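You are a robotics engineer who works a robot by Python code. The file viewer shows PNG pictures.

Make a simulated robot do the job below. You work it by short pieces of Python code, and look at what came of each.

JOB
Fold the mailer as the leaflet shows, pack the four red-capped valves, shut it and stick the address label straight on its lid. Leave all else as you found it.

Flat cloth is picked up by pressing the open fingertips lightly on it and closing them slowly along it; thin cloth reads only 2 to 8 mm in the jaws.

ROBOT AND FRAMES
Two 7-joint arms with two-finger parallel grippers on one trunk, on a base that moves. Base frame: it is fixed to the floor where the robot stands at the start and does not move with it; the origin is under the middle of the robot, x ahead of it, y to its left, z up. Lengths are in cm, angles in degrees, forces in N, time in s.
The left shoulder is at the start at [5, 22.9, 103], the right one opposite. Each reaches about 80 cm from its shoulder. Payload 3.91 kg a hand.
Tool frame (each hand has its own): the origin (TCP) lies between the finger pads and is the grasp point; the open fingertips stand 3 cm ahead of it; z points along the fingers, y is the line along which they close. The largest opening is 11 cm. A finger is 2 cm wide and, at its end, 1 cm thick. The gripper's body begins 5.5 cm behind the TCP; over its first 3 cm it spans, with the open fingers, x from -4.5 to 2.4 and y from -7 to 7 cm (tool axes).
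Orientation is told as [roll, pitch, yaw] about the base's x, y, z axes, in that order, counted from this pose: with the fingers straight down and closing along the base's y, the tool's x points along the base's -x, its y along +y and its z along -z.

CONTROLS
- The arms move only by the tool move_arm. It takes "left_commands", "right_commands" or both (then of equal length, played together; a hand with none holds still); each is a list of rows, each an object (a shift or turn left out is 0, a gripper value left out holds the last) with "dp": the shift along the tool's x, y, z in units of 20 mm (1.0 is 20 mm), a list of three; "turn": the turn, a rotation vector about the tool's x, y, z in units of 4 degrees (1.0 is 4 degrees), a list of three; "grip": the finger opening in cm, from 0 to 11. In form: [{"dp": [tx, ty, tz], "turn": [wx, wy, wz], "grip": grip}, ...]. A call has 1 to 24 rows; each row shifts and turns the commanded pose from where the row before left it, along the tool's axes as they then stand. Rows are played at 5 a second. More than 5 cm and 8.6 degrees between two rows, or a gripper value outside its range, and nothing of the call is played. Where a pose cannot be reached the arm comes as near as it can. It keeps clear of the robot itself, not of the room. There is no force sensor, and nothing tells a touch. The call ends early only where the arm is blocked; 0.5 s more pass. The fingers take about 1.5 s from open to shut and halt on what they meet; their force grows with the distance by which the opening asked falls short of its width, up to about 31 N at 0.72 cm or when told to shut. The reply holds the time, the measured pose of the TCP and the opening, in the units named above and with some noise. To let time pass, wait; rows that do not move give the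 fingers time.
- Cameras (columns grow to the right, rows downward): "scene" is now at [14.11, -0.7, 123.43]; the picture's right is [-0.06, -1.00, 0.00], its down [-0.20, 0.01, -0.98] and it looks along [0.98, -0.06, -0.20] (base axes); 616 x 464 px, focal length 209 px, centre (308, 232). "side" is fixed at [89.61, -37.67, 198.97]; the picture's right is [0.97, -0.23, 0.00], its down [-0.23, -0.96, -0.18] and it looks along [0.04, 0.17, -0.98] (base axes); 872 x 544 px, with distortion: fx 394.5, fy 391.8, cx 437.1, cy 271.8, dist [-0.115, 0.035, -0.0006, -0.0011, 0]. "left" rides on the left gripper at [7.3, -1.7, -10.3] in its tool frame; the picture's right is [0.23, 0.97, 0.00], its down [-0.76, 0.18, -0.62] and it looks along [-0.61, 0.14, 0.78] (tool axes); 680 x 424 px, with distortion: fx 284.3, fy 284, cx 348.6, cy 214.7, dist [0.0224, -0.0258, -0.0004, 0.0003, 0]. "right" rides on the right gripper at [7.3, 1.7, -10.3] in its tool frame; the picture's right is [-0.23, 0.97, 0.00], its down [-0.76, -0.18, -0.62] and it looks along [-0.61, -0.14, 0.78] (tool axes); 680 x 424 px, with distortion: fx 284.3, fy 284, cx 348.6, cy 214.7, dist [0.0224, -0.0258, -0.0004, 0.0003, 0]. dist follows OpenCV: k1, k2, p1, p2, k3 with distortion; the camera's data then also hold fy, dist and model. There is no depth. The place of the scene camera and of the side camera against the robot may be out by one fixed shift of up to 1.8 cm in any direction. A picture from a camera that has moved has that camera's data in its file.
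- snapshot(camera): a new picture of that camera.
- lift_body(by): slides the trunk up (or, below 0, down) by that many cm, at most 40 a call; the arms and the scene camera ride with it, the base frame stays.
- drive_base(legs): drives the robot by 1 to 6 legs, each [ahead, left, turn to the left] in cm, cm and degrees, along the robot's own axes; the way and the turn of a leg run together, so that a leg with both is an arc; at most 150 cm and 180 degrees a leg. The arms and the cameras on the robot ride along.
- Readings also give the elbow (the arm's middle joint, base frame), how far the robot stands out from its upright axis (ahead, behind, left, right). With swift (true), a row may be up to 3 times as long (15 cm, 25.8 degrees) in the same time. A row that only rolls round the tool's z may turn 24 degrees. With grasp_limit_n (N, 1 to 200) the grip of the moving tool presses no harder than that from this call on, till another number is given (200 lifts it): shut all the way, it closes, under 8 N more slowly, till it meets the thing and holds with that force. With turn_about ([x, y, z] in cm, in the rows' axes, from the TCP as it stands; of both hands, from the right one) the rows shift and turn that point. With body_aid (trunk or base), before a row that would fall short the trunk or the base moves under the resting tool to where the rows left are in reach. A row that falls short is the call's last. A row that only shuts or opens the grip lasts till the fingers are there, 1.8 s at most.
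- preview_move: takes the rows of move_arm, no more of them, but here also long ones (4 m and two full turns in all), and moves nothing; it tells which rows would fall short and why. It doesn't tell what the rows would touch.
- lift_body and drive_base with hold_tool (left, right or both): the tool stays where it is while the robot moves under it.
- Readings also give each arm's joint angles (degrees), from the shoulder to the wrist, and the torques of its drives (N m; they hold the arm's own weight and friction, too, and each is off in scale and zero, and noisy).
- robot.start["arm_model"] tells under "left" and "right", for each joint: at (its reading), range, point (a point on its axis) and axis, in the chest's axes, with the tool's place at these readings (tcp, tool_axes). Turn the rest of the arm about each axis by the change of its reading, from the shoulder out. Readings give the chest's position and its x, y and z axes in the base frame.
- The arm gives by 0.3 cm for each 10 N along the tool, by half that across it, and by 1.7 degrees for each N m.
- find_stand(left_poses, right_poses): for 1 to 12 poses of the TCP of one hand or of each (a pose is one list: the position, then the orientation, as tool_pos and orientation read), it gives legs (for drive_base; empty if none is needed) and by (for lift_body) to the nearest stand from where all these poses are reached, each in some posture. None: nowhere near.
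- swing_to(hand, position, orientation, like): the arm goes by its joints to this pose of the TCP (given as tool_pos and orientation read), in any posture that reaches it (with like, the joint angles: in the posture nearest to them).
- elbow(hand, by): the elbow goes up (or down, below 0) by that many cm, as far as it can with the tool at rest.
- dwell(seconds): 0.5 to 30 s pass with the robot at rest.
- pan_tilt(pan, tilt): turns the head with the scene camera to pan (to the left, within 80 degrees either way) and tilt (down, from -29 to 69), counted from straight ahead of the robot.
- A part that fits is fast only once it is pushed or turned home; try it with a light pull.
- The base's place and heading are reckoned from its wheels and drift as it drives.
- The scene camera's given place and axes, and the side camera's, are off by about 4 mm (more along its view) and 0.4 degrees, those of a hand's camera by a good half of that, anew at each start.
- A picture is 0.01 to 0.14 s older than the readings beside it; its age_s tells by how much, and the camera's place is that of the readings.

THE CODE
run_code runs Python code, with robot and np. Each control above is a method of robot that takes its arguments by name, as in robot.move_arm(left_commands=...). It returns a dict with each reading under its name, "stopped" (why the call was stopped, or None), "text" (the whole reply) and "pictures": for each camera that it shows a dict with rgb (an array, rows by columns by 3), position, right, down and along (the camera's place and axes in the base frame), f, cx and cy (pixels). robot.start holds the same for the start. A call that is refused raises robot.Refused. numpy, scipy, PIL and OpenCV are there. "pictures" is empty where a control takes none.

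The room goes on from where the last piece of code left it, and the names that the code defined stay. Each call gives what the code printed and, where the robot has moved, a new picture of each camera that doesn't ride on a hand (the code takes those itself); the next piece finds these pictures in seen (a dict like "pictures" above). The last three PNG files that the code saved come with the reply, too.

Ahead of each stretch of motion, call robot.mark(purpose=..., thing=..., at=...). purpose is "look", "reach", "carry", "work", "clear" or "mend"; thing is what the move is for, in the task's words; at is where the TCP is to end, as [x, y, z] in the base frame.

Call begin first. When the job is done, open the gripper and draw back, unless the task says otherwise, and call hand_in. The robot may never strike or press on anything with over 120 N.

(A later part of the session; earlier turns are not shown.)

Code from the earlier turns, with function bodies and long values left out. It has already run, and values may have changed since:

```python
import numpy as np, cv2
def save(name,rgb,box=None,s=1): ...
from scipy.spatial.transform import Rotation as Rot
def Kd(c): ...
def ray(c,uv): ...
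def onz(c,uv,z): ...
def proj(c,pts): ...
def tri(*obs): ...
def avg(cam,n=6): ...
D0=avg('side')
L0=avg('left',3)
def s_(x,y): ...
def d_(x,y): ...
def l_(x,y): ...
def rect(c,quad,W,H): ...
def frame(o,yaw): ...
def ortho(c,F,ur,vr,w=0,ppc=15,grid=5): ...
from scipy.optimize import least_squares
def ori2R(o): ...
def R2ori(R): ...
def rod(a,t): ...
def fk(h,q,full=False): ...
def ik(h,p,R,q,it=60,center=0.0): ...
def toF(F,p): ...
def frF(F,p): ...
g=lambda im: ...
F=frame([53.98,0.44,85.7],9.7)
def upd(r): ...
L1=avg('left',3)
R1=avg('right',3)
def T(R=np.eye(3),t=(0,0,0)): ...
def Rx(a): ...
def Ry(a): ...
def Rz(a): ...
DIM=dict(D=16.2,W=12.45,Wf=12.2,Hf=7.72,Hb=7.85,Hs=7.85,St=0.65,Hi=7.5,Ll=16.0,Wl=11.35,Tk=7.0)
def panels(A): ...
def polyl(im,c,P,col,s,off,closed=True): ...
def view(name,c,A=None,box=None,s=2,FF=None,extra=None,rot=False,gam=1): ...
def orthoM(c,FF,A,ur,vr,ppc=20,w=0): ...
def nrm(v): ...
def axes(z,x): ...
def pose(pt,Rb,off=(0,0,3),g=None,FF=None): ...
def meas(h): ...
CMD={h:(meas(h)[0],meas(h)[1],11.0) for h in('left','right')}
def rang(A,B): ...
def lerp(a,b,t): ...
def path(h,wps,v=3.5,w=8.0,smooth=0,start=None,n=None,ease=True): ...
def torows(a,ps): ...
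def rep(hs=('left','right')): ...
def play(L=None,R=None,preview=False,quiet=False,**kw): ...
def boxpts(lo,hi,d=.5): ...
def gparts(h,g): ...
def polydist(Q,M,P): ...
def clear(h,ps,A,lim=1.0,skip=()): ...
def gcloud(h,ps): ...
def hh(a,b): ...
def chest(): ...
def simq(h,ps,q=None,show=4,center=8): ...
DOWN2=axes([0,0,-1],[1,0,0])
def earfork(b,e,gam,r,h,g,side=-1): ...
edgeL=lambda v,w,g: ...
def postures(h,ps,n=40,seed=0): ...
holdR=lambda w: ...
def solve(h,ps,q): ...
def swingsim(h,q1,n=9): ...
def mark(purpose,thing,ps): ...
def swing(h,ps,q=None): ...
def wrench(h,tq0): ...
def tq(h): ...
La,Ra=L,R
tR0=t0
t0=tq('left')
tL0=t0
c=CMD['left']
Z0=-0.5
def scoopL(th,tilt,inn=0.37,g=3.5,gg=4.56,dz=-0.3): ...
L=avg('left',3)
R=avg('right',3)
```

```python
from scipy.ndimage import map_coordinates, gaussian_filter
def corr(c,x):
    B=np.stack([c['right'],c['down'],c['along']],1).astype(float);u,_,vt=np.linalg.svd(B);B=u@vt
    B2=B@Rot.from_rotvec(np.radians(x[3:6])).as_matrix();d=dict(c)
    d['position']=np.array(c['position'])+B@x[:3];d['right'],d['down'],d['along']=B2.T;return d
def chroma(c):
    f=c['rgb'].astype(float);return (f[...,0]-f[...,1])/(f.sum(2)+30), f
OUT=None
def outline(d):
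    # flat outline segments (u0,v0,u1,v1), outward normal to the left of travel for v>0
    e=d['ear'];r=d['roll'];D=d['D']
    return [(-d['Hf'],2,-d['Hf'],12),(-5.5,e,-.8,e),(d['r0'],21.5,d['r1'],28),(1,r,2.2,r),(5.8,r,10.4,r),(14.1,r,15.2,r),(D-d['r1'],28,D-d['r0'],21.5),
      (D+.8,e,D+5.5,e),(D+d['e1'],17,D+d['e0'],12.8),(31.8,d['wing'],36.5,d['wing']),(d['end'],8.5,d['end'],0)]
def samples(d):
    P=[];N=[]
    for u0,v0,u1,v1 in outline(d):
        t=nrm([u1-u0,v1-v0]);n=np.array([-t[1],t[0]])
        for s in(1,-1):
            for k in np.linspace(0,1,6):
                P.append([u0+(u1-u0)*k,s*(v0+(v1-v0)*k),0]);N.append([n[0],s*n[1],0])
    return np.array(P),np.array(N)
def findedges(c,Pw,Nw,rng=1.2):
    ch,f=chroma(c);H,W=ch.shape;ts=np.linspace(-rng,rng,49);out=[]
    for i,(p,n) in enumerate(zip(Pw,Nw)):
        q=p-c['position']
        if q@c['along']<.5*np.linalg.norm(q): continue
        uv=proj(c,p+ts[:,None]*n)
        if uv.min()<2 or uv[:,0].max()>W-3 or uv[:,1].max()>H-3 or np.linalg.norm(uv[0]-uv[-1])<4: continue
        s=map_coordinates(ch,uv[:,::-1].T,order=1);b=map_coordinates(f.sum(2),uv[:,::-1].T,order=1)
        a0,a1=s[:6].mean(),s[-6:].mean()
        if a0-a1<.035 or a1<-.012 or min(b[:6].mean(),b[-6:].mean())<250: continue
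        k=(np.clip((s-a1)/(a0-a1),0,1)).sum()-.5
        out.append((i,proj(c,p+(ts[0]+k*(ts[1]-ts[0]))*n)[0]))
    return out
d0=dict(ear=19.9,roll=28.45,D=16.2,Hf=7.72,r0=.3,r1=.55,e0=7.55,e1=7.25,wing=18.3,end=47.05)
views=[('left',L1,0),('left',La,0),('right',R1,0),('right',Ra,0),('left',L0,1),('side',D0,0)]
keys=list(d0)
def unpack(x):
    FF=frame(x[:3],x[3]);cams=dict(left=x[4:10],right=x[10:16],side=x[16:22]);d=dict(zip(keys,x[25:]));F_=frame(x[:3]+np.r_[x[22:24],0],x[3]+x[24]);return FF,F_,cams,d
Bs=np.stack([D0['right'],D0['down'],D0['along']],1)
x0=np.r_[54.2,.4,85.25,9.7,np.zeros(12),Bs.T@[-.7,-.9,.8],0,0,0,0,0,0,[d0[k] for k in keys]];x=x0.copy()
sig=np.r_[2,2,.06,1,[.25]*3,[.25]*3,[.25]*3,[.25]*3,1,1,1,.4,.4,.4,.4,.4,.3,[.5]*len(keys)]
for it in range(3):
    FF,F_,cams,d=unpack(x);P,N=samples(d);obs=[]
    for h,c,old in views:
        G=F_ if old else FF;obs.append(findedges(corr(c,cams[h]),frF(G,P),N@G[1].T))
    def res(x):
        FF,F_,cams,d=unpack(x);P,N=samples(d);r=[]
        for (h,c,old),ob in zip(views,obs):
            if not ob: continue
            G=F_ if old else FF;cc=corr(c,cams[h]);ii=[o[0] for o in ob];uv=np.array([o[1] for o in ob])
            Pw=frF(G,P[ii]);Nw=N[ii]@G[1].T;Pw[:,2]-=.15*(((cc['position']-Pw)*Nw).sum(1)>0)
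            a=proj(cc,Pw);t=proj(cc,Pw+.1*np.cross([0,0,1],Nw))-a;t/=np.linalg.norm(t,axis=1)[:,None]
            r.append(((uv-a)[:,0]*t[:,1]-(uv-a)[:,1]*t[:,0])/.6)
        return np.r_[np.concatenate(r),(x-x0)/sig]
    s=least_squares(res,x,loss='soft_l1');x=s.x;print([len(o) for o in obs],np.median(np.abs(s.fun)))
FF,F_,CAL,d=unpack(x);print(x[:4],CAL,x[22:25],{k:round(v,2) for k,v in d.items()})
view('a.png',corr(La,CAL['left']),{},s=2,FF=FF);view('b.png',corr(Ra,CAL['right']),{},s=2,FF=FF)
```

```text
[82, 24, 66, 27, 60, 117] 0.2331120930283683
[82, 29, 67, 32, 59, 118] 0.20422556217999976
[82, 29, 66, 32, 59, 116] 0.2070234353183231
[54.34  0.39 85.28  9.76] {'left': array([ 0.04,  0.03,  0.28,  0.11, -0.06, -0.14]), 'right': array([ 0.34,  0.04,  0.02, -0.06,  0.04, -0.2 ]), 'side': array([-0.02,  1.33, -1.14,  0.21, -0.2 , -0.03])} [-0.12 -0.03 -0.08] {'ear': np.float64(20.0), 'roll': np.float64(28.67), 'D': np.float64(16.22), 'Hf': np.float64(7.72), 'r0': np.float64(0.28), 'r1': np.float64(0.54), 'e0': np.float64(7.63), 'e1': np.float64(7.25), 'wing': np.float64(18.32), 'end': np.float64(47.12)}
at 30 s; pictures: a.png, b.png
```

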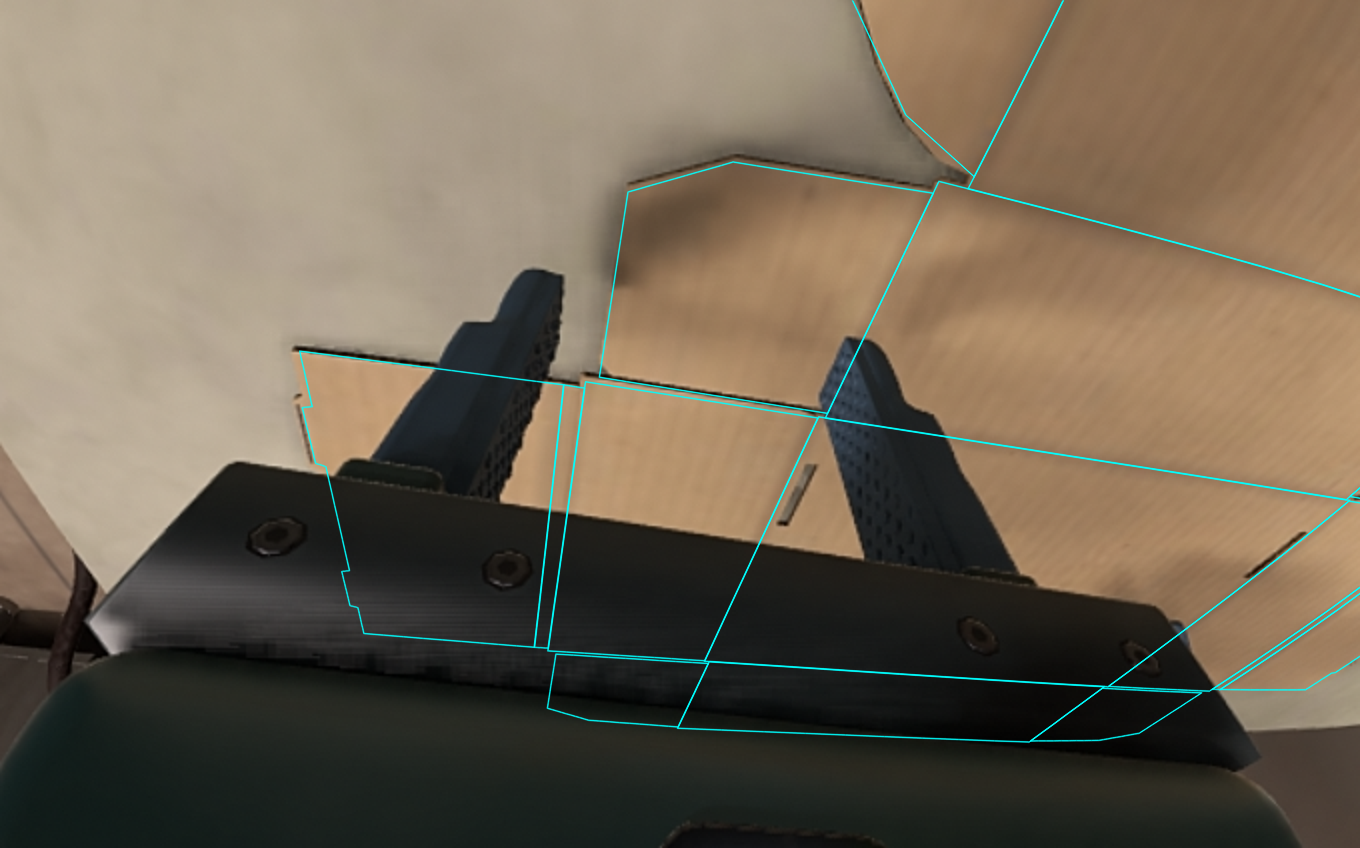

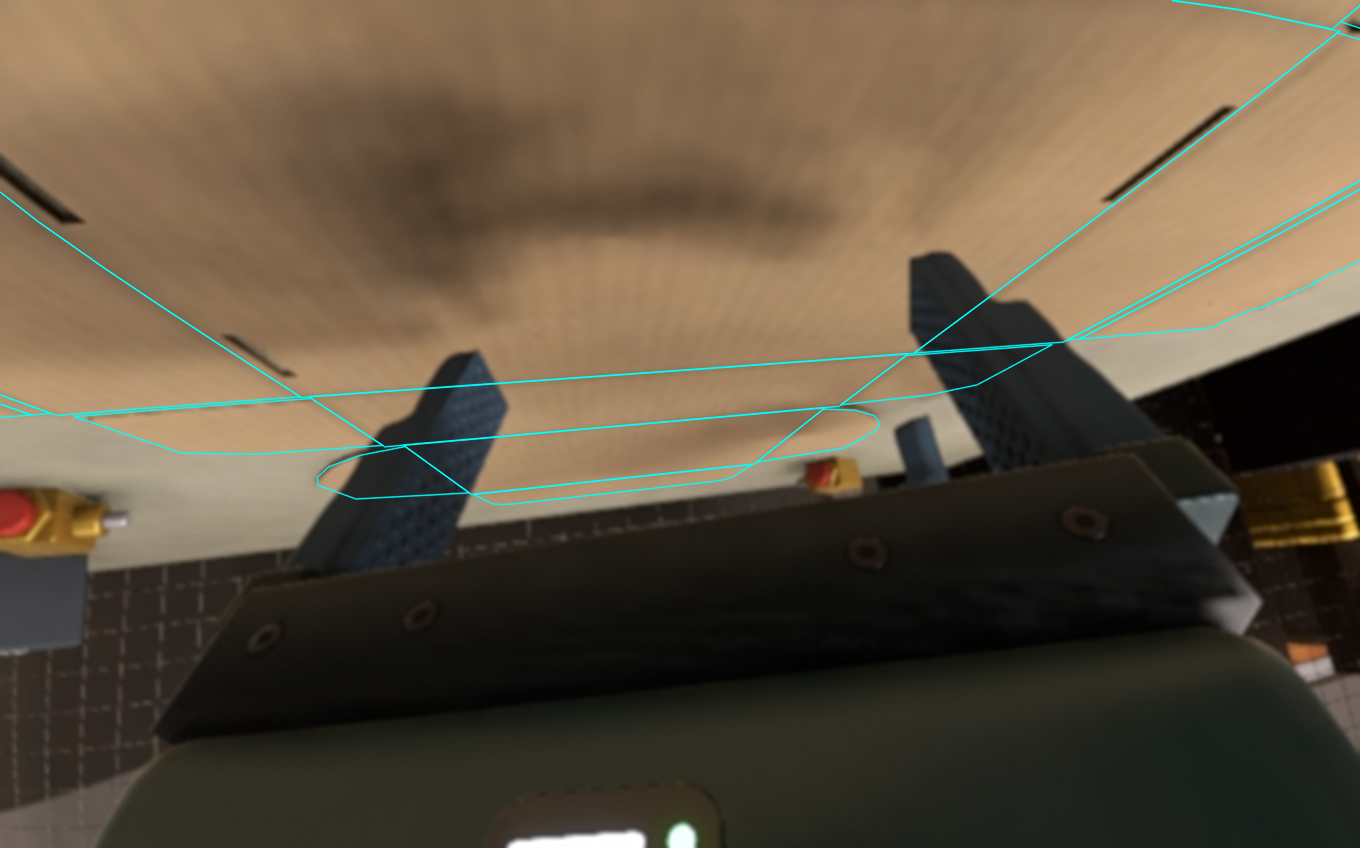

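```python
Fold_=F;F=FF;DIM.update(Hs=7.9,Hi=7.6,D=16.22)
S=avg('scene',4);P,N=samples(d);xs=np.r_[np.stack([S['right'],S['down'],S['along']],1).T@(Bs@CAL['side'][:3]),0,0,0];xs0=xs.copy()
for it in range(3):
    ob=findedges(corr(S,xs),frF(F,P),N@F[1].T);ii=[o[0] for o in ob];uv=np.array([o[1] for o in ob])
    def res(x):
        cc=corr(S,x);Pw=frF(F,P[ii]);Nw=N[ii]@F[1].T;a=proj(cc,Pw);t=proj(cc,Pw+.1*np.cross([0,0,1],Nw))-a;t/=np.linalg.norm(t,axis=1)[:,None]
        return np.r_[((uv-a)[:,0]*t[:,1]-(uv-a)[:,1]*t[:,0])/.5,(x-xs0)/.5]
    xs=least_squares(res,xs,loss='soft_l1').x
CAL['scene']=xs;print(len(ob),xs0,xs)
def cam(h,n=2): return corr(avg(h,n),CAL[h])
def earfork(b,e,gam,r,h,g,tilt=0,under=0.2):
    M=panels(dict(b=b,ebL=e))['ebL'][0];c,s=np.cos(np.radians(gam)),np.sin(np.radians(gam))
    Rb=M[:3,:3]@Rx(tilt)@axes([-s,-c,0],[c,-s,0])
    return pose(M[:3,:3]@[h,r,-under]+M[:3,3],Rb,(0,-g/2,3),g)
print(toF(F,CMD['left'][0]+CMD['left'][1]@[0,-1.75,3]))
wp=[earfork(0,19,0,6.9,3.3,3.5,45),earfork(0,25,0,6.6,3.3,3.5,25),earfork(0,31,0,5.6,3.5,3.0,8),earfork(0,35,0,3.6,3.8,2.0,0)]
for p in wp: print(toF(F,p[0]+p[1]@[0,-p[2]/2,3]),p[1][:,2]@F[1],clear('left',p,{},1.5))
mark('work','mailer back ear',wp[-1])
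play(path('left',wp,v=1.0,w=6),None)
L=cam('left');view('a.png',L,dict(ebL=35),(100,0,600,330),s=2.8)
```

```text
76 [ 1.38 -0.09 -1.08  0.    0.    0.  ] [ 1.08 -0.04 -1.8  -0.05 -0.14 -0.33]
[19.47 18.86  1.63]
[19.52 18.79  2.06] [ 0.   -0.44 -0.9 ] {}
[19.52 18.27  2.61] [-0.   -0.64 -0.77] {}
[19.72 17.1   2.71] [ 0.   -0.78 -0.63] {}
[20.02 15.26  1.9 ] [-0.   -0.82 -0.57] {'tip-:table': 1.08}
t 36.1 rows 10 chest z 118.18
left tip [20.1  14.67  2.55] err [ 0.08 -0.02 -0.17] rot [-0.   -0.1  -0.06] gap 2.05 /2.00 q [ 72.  33. -89.  47. -36.  68.  -7.] tq [15.23 -0.03  5.7  -0.63  1.01  0.33  0.02]
right tip [7.9 0.4 0.6] err [-0.02  0.02  0.74] rot [ 0.16 -0.68 -0.16] gap 10.98 /11.00 q [  86.   20. -115.  112. -147.   64.  -85.] tq [ 6.48 -0.6   0.42  0.23  0.85 -0.72 -0.02]
at 36 s; pictures: scene, side, a.png
```

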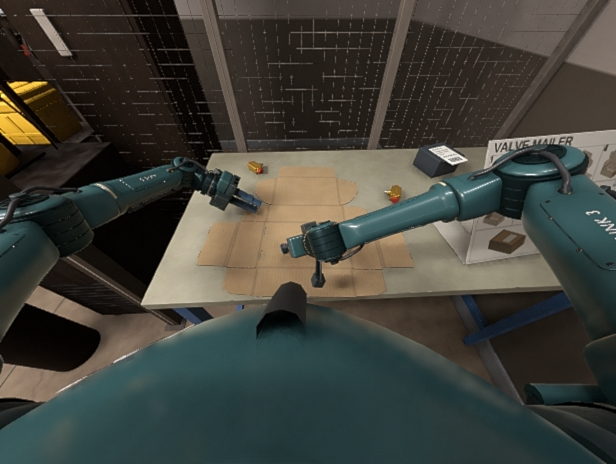

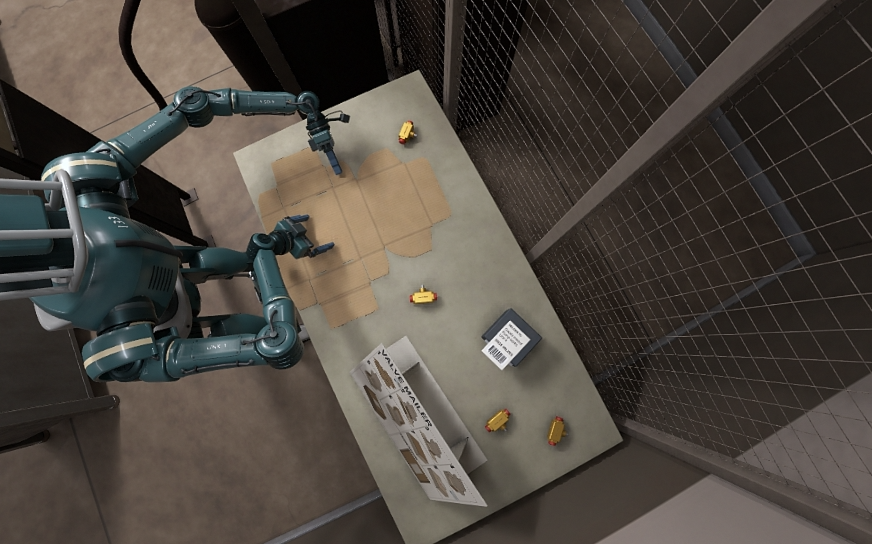

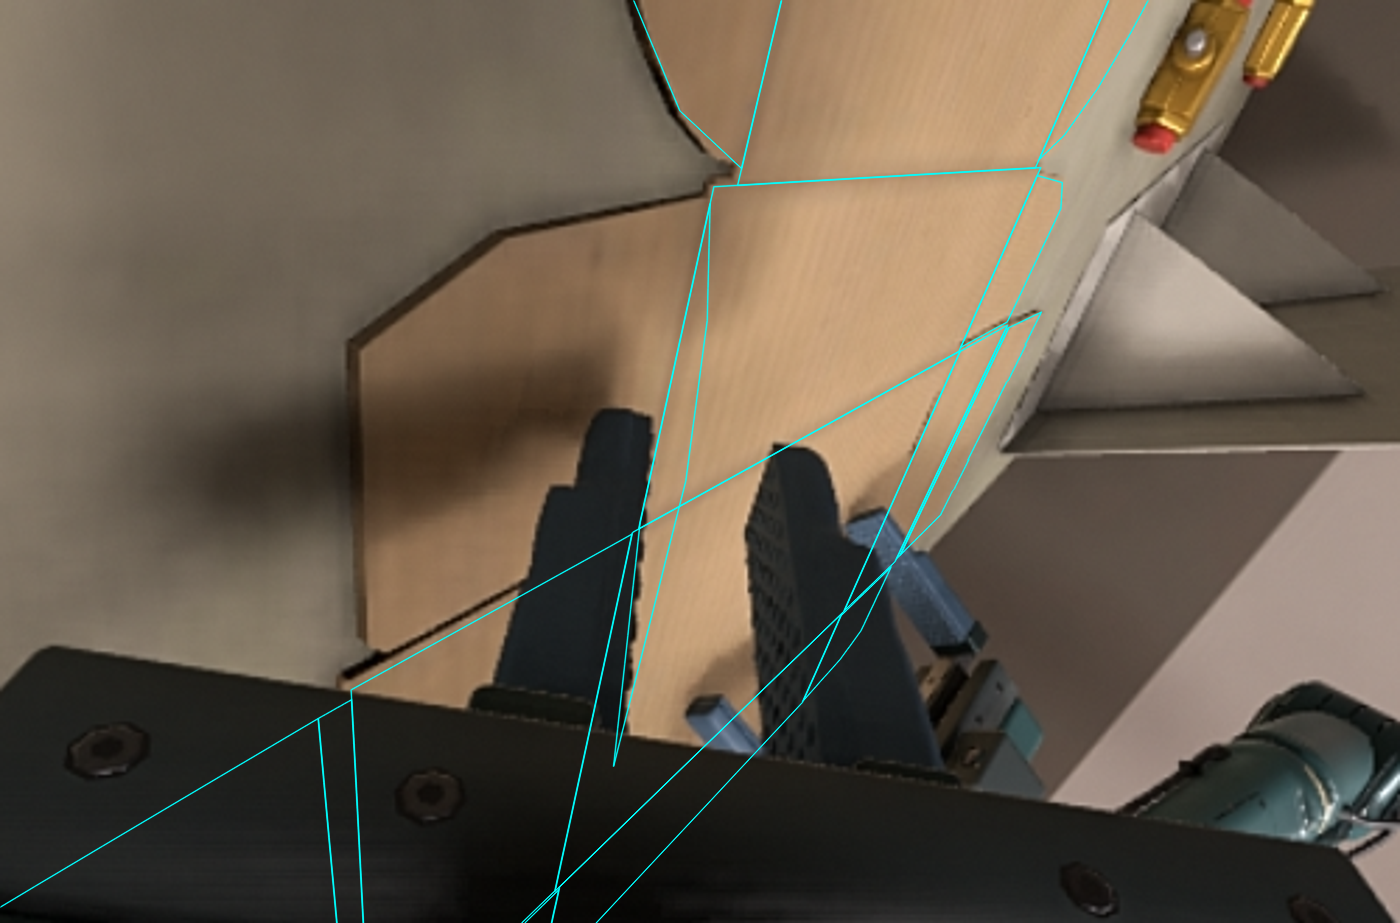

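```python
def px(box,s): return lambda x,y:(box[0]+(x+.5)/s-.5,box[1]+(y+.5)/s-.5)
def fitang(obs,A,free,pose_=False,FF=None):
    FF=FF or F;yaw=np.degrees(np.arctan2(FF[1][1,0],FF[1][0,0]))
    def un(x):
        B={**A,**dict(zip(free,x))};G=frame(FF[0]+np.r_[x[-3:-1],0],yaw+x[-1]) if pose_ else FF;return B,G
    def res(x):
        B,G=un(x);PN=panels(B);r=[]
        for c,n,i,uv in obs: r+=list(proj(c,frF(G,PN[n][1][i]))[0]-uv)
        return np.array(r)
    s=least_squares(res,[A.get(k,0.) for k in free]+([0,0,0] if pose_ else []));print('res',s.fun);B,G=un(s.x);print({k:round(float(B[k]),1) for k in free},s.x[-3:] if pose_ else '');return B,G
p=px((100,0),2.8)
fitang([(L,'ebL',2,p(361,349)),(L,'ebL',3,p(505,237))],{},['ebL'])
view('a.png',L,None,(190,50,380,270),s=6)
view('b.png',L,dict(ebL=0),(190,50,380,270),s=6)
```

```text
res [-1.64  3.18 -2.38  3.66]
{'ebL': -1.0}
at 36 s; pictures: a.png, b.png
```

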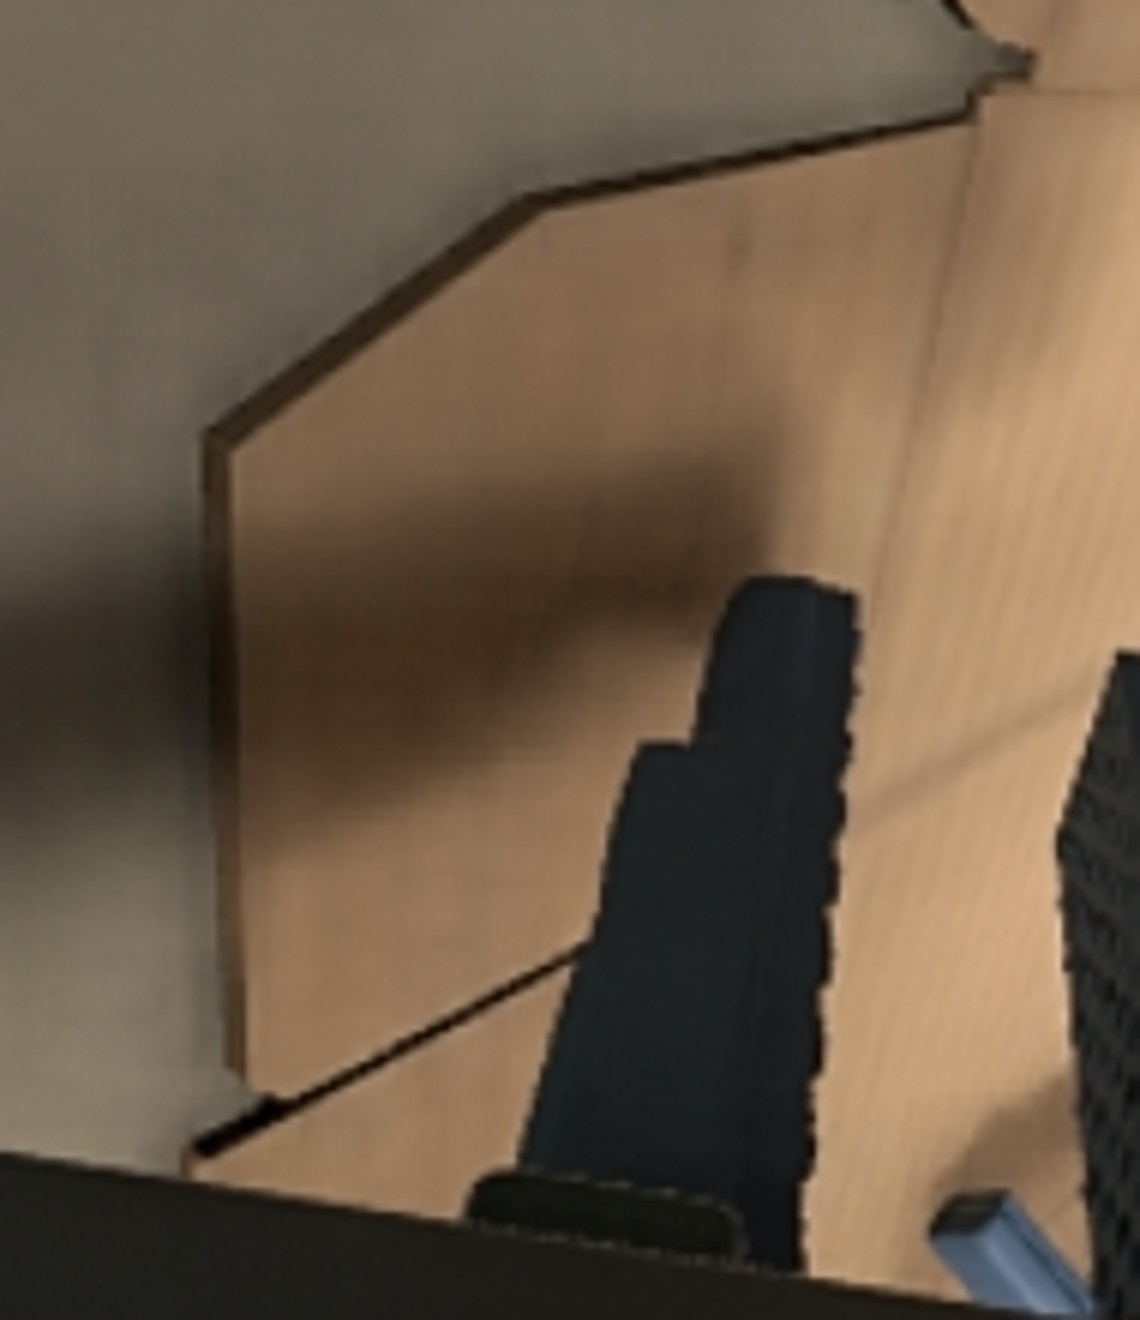

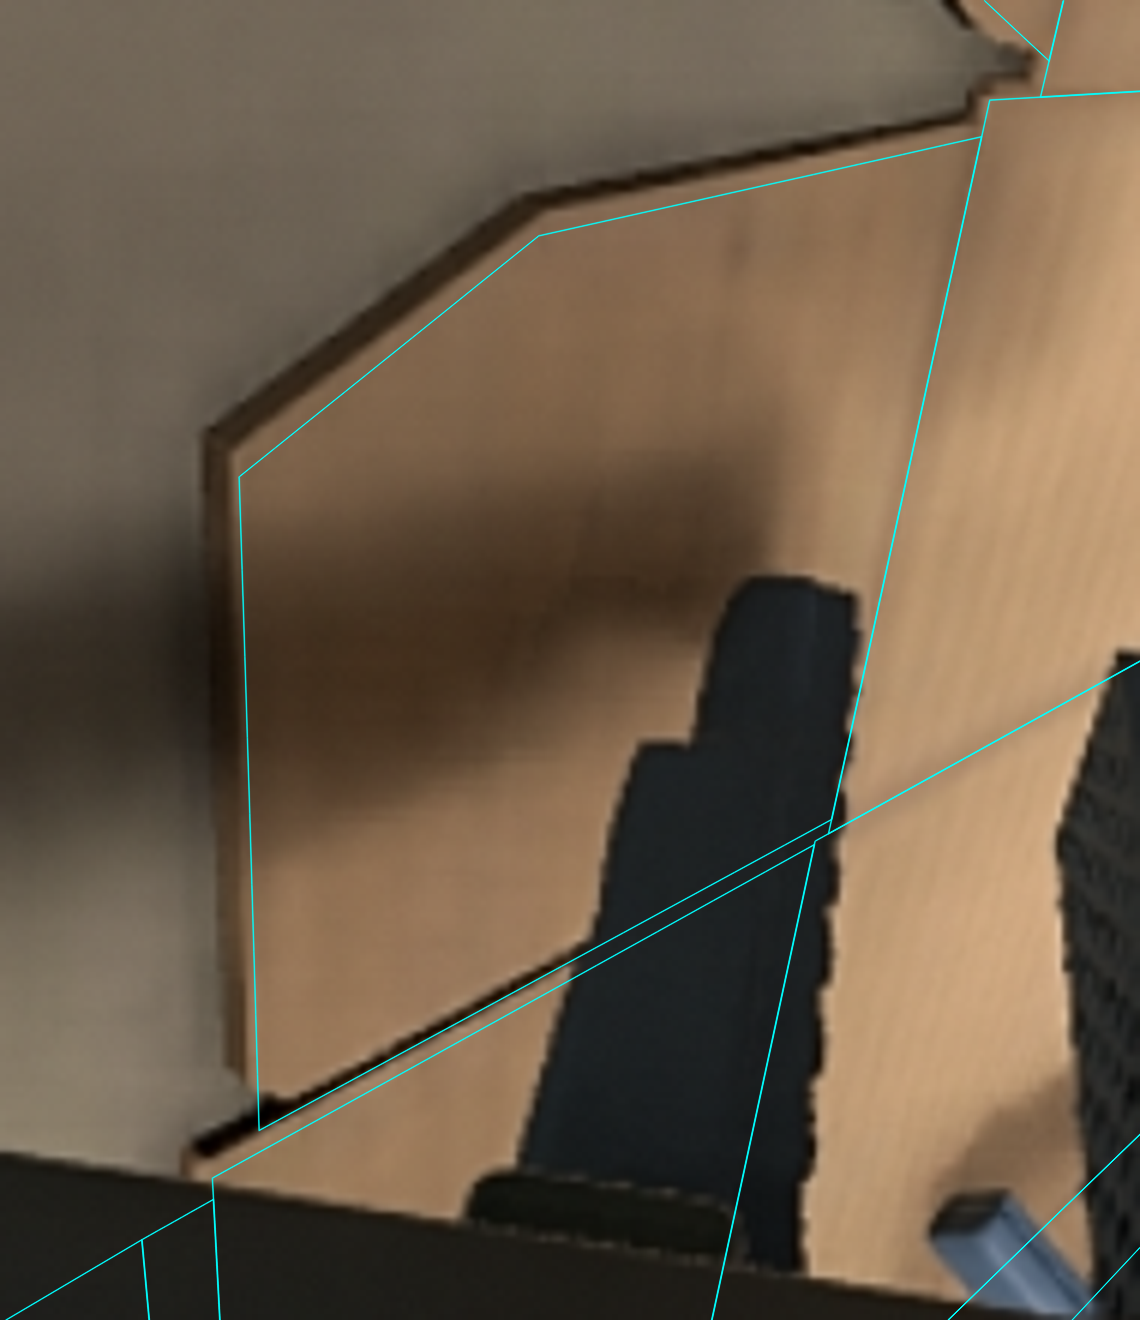

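```python
RE=Rx(-2.3)@DOWN2
eL=lambda v,w,g,gg=None:pose([19.3,v,w],RE,(0,-(gg or g)/2,3),g)
mark('mend','mailer back ear',eL(20.5,-.33,7))
play(path('left',[pose([19.5,19.5,3.0],Rx(-25)@DOWN2,(0,-2.5,3),5),eL(20.6,1.2,7),eL(20.5,-.33,7)],v=1.5,smooth=1),None,grasp_limit_n=200);print(wrench('left',tL0))
L=cam('left');view('a.png',L,{},(200,40,480,260),s=4)
```

```text
t 38.6 rows 9 chest z 118.07
left tip [19.4  16.75 -0.09] err [ 0.09 -0.26  0.1 ] rot [ 0.2  -0.2   0.24] gap 6.98 /7.00 q [  93.   21. -120.   62.  -71.   65.   36.] tq [14.21 -0.8   4.02 -3.23  0.    0.1  -0.01]
right tip [7.91 0.41 0.61] err [-0.02  0.02  0.74] rot [ 0.31 -0.85 -0.1 ] gap 10.98 /11.00 q [  86.   20. -115.  112. -147.   64.  -85.] tq [ 6.46 -0.85  0.41  0.25  0.93 -0.54 -0.01]
[ 0.85  0.75 -3.96]
at 39 s; pictures: scene, side, a.png
```

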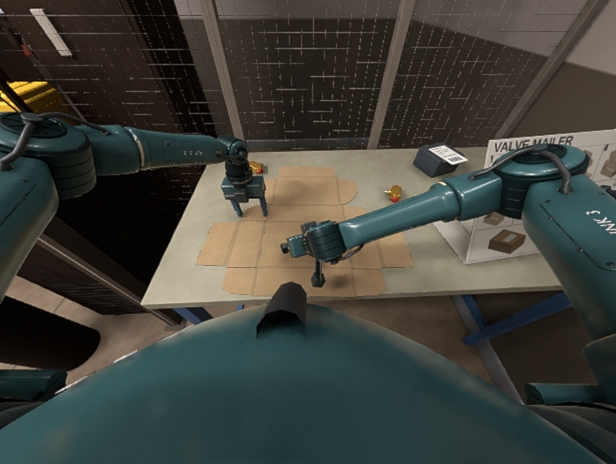

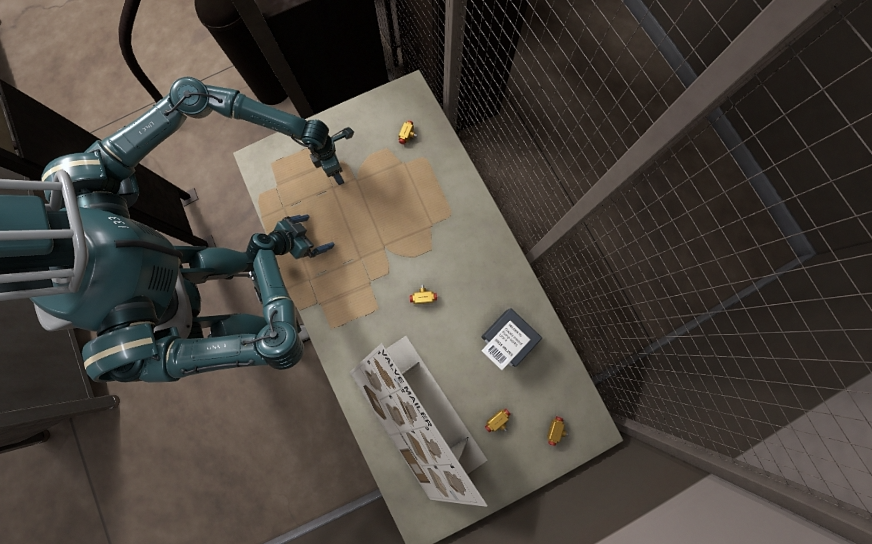

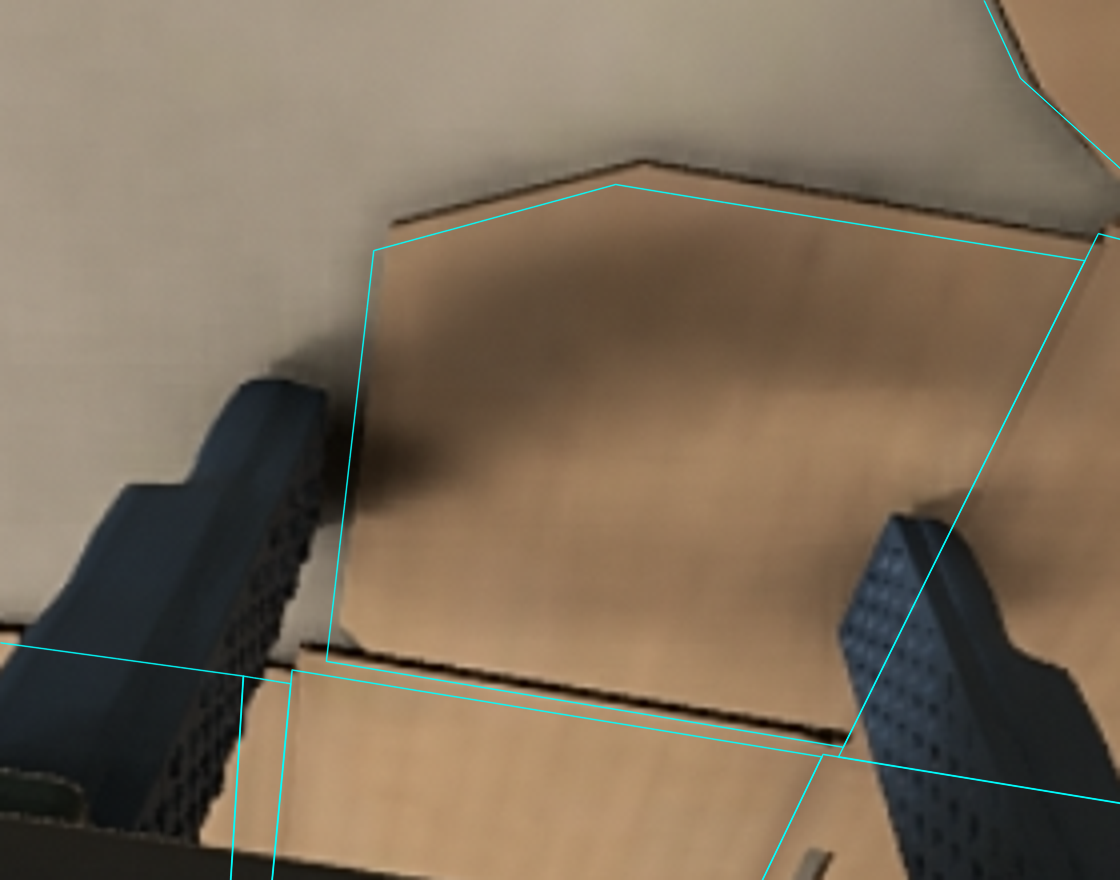

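```python
g=4.9
def arcL(th,r=7.28,tilt=2.3):
    a=np.radians(th);return pose([19.3,12.18+r*np.cos(a),-0.25+r*np.sin(a)],Rx(-tilt)@DOWN2,(0,-g/2,3),g)
mark('work','mailer back ear',arcL(58))
c=CMD['left']
play([(c[0],c[1],g)],None,quiet=True,grasp_limit_n=200);rep(['left']);print(wrench('left',tL0))
play([arcL(t,7.28+.15*t/58,2.3-t*.2) for t in(1,4,9,15,22,29,36,43,50,55,58)],None);print(wrench('left',tL0))
L=cam('left',1);view('a.png',L,dict(ebL=56),(100,0,600,330),s=2.8)
```

```text
left tip [19.43 17.21 -0.18] err [0.13 0.21 0.01] rot [-0.1  -0.1   0.44] gap 5.08 /4.90 q [  93.   22. -120.   62.  -71.   65.   35.] tq [13.5  -3.86  5.72 -1.43  0.85 -0.34 -0.15]
[-0.1  -4.41 -4.4 ]
t 42.0 rows 11 chest z 118.06
left tip [19.38 14.1   5.74] err [0.07 0.35 0.08] rot [ 0.9  -0.3   0.35] gap 5.0 /4.90 q [ 100.   12. -122.   60.  -73.   76.   44.] tq [13.58 -3.63  5.44 -1.58  1.15 -0.67  0.14]
right tip [7.92 0.39 0.6 ] err [-0.01  0.01  0.74] rot [ 0.2  -0.78 -0.36] gap 10.97 /11.00 q [  86.   20. -115.  112. -147.   64.  -85.] tq [ 6.26 -1.26  0.61  0.26  0.84 -0.74 -0.03]
[-0.22 -4.59 -5.07]
at 42 s; pictures: scene, side, a.png
```

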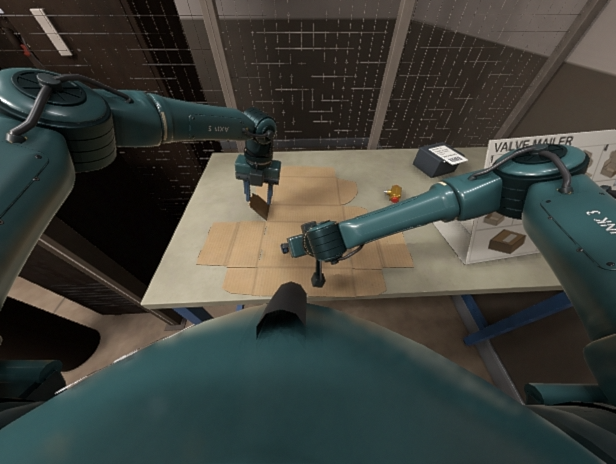

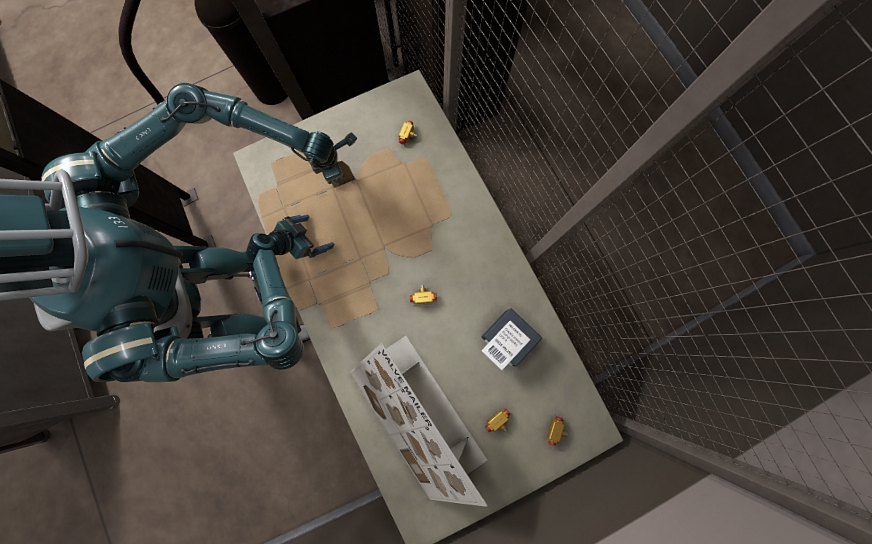

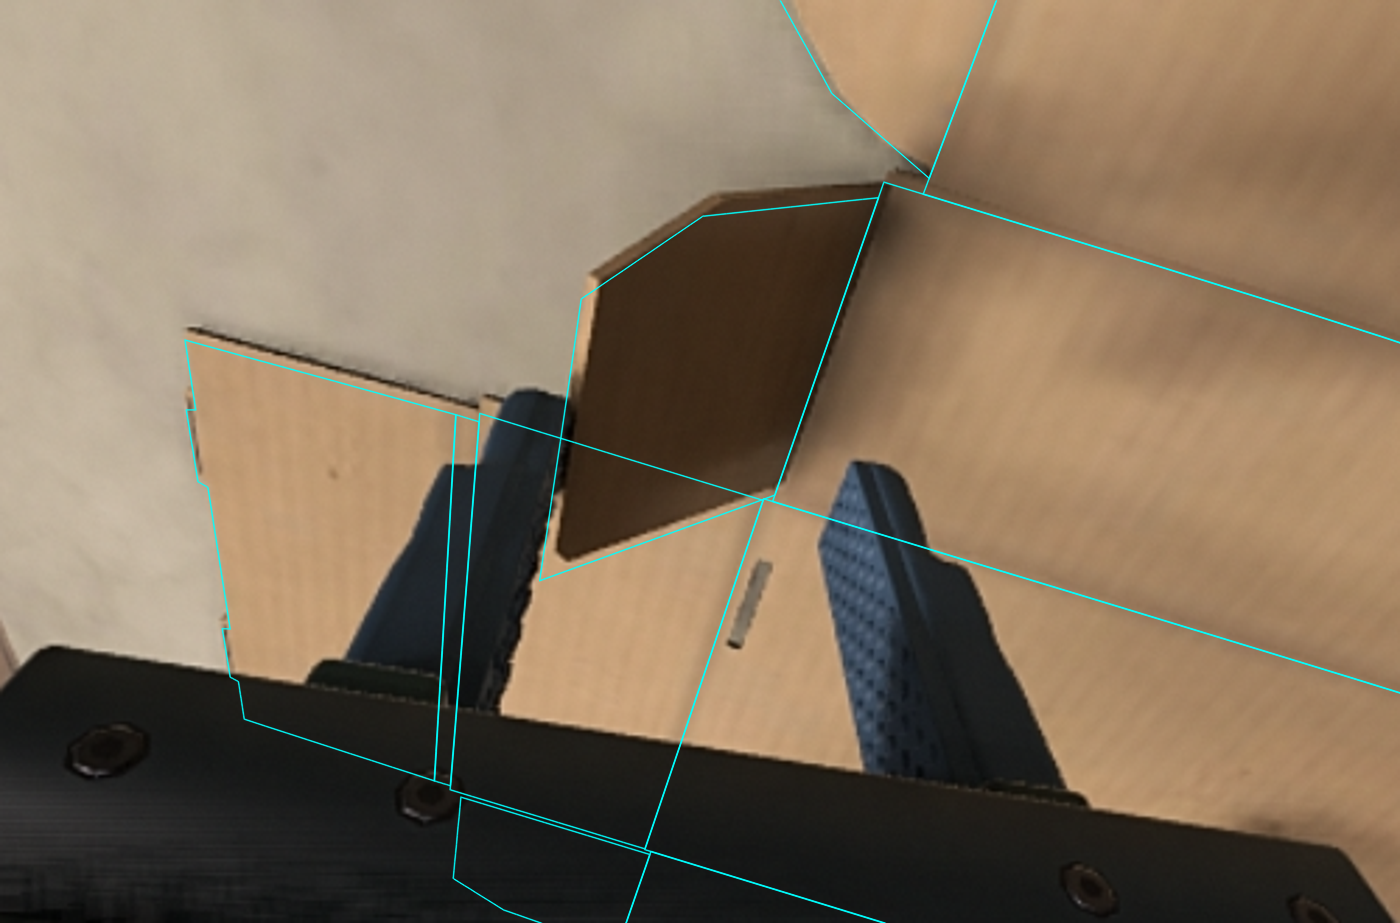

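```python
wp=[arcL(56,8.5,-5),earfork(0,42,0,8.9,3.6,4.5,25),earfork(0,25,0,8.8,3.8,4.0,0)]
mark('reach','mailer back ear',wp[-1])
play(path('left',wp,v=1.5,w=8),None)
L=cam('left',1);view('a.png',L,dict(ebL=35),(100,0,600,330),s=2.8)
```

```text
t 45.0 rows 12 chest z 117.72
left tip [20.03 19.43  5.18] err [-0.    0.01 -0.17] rot [ 0.1  -0.2   0.24] gap 4.09 /4.00 q [ 70.  35. -86.  38. -27.  80. -15.] tq [15.8   1.    4.39 -0.75  1.06  0.37  0.  ]
right tip [7.92 0.39 0.6 ] err [-0.01  0.01  0.74] rot [ 0.2  -0.78 -0.36] gap 10.97 /11.00 q [  86.   20. -115.  112. -147.   64.  -85.] tq [ 6.41 -0.64  0.5   0.37  0.87 -0.81 -0.04]
at 45 s; pictures: scene, side, a.png
```

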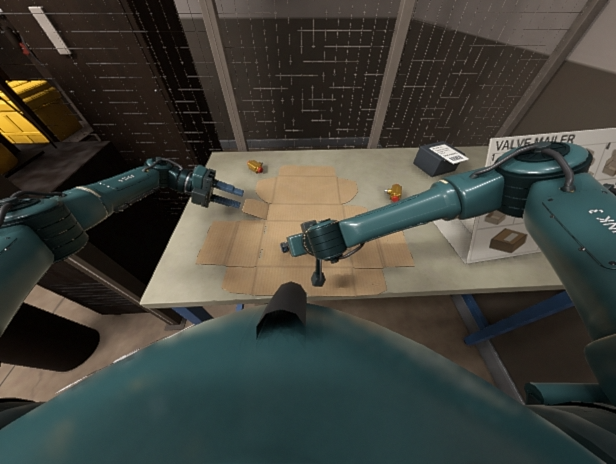

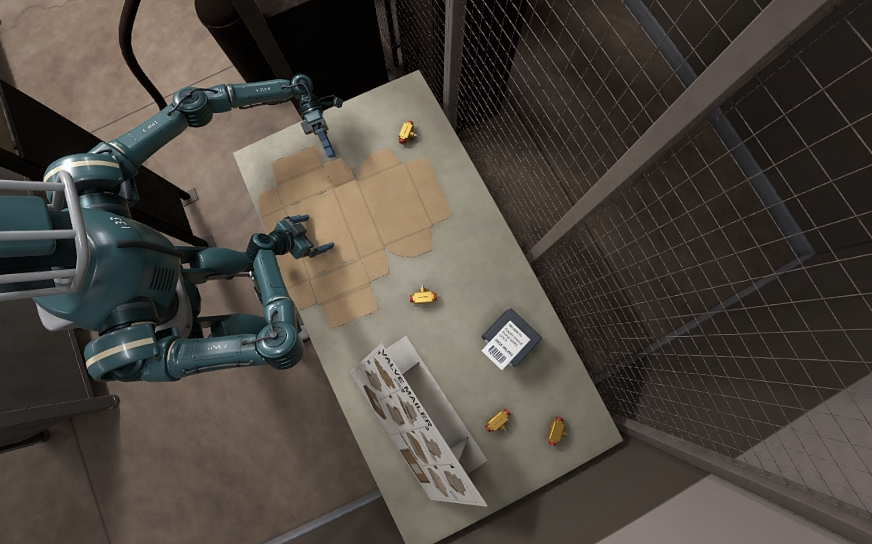

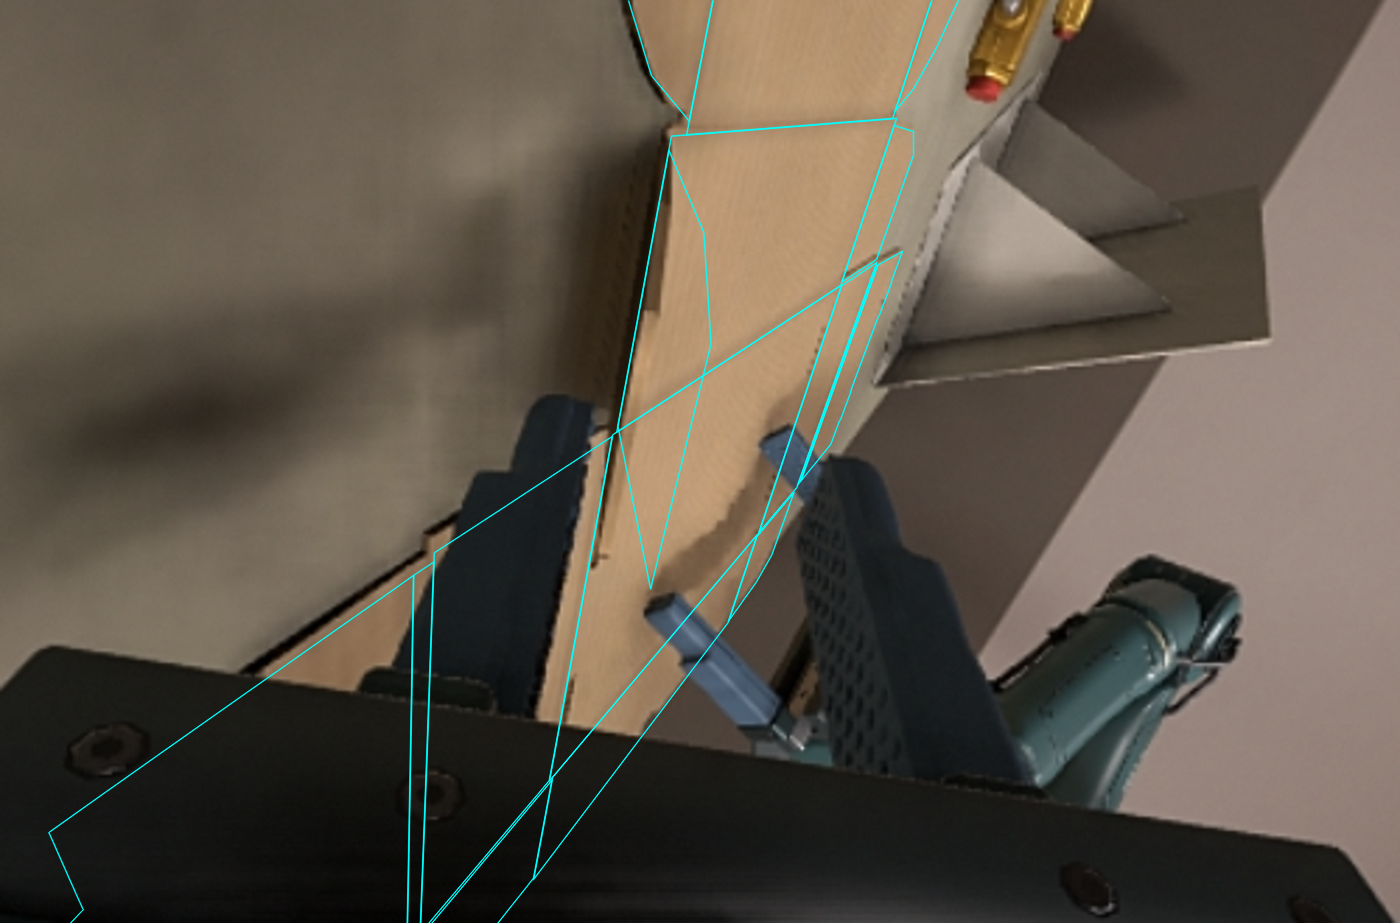

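```python
F=frame(frF(F,[0.1,-0.1,0]),9.76)
def bw(b):
    e=np.interp(b,[0,15,45,75,130],[30,24,10,-3,-4]);gm=np.interp(b,[0,45,90,130],[0,18,32,34])
    return earfork(b,e,gm,3.3,np.interp(b,[0,60],[4.0,4.3]),.5,under=.25)
wp=[earfork(0,25,0,6.5,3.8,2.5),earfork(0,30,0,3.3,4.0,0.5,under=.25)]
mark('work','mailer back wall',bw(60))
ps=path('left',wp,v=1.5,ease=False)
ps+=[ps[-1]]*2
ps+=path('left',[bw(b) for b in range(5,61,5)],start=ps[-1],w=6)
play(ps,None);print(wrench('left',tL0))
L=cam('left',1);view('a.png',L,dict(b=60,ebL=5),None,s=2)
S=cam('scene');view('b.png',S,dict(b=60,ebL=5),(170,90,450,310),s=4.5)
```

```text
t 49.4 rows 19 chest z 118.07
left tip [18.41 15.68  3.4 ] err [ 0.16  0.18 -0.4 ] rot [ 0.47 -0.06  1.06] gap 0.77 /0.50 q [ 66.  25. -79.  25. -33.  90. -78.] tq [19.08 -3.04  5.5   2.64  2.48  1.87 -0.29]
right tip [8.01 0.27 0.87] err [ 0.17 -0.18  1.  ] rot [-0.06 -0.98 -0.71] gap 10.97 /11.00 q [  86.   20. -115.  112. -147.   65.  -85.] tq [ 4.48 -1.13 -0.55  0.03  1.04 -1.32 -0.11]
[-6.15 -7.47  9.01]
at 49 s; pictures: scene, side, a.png, b.png
```

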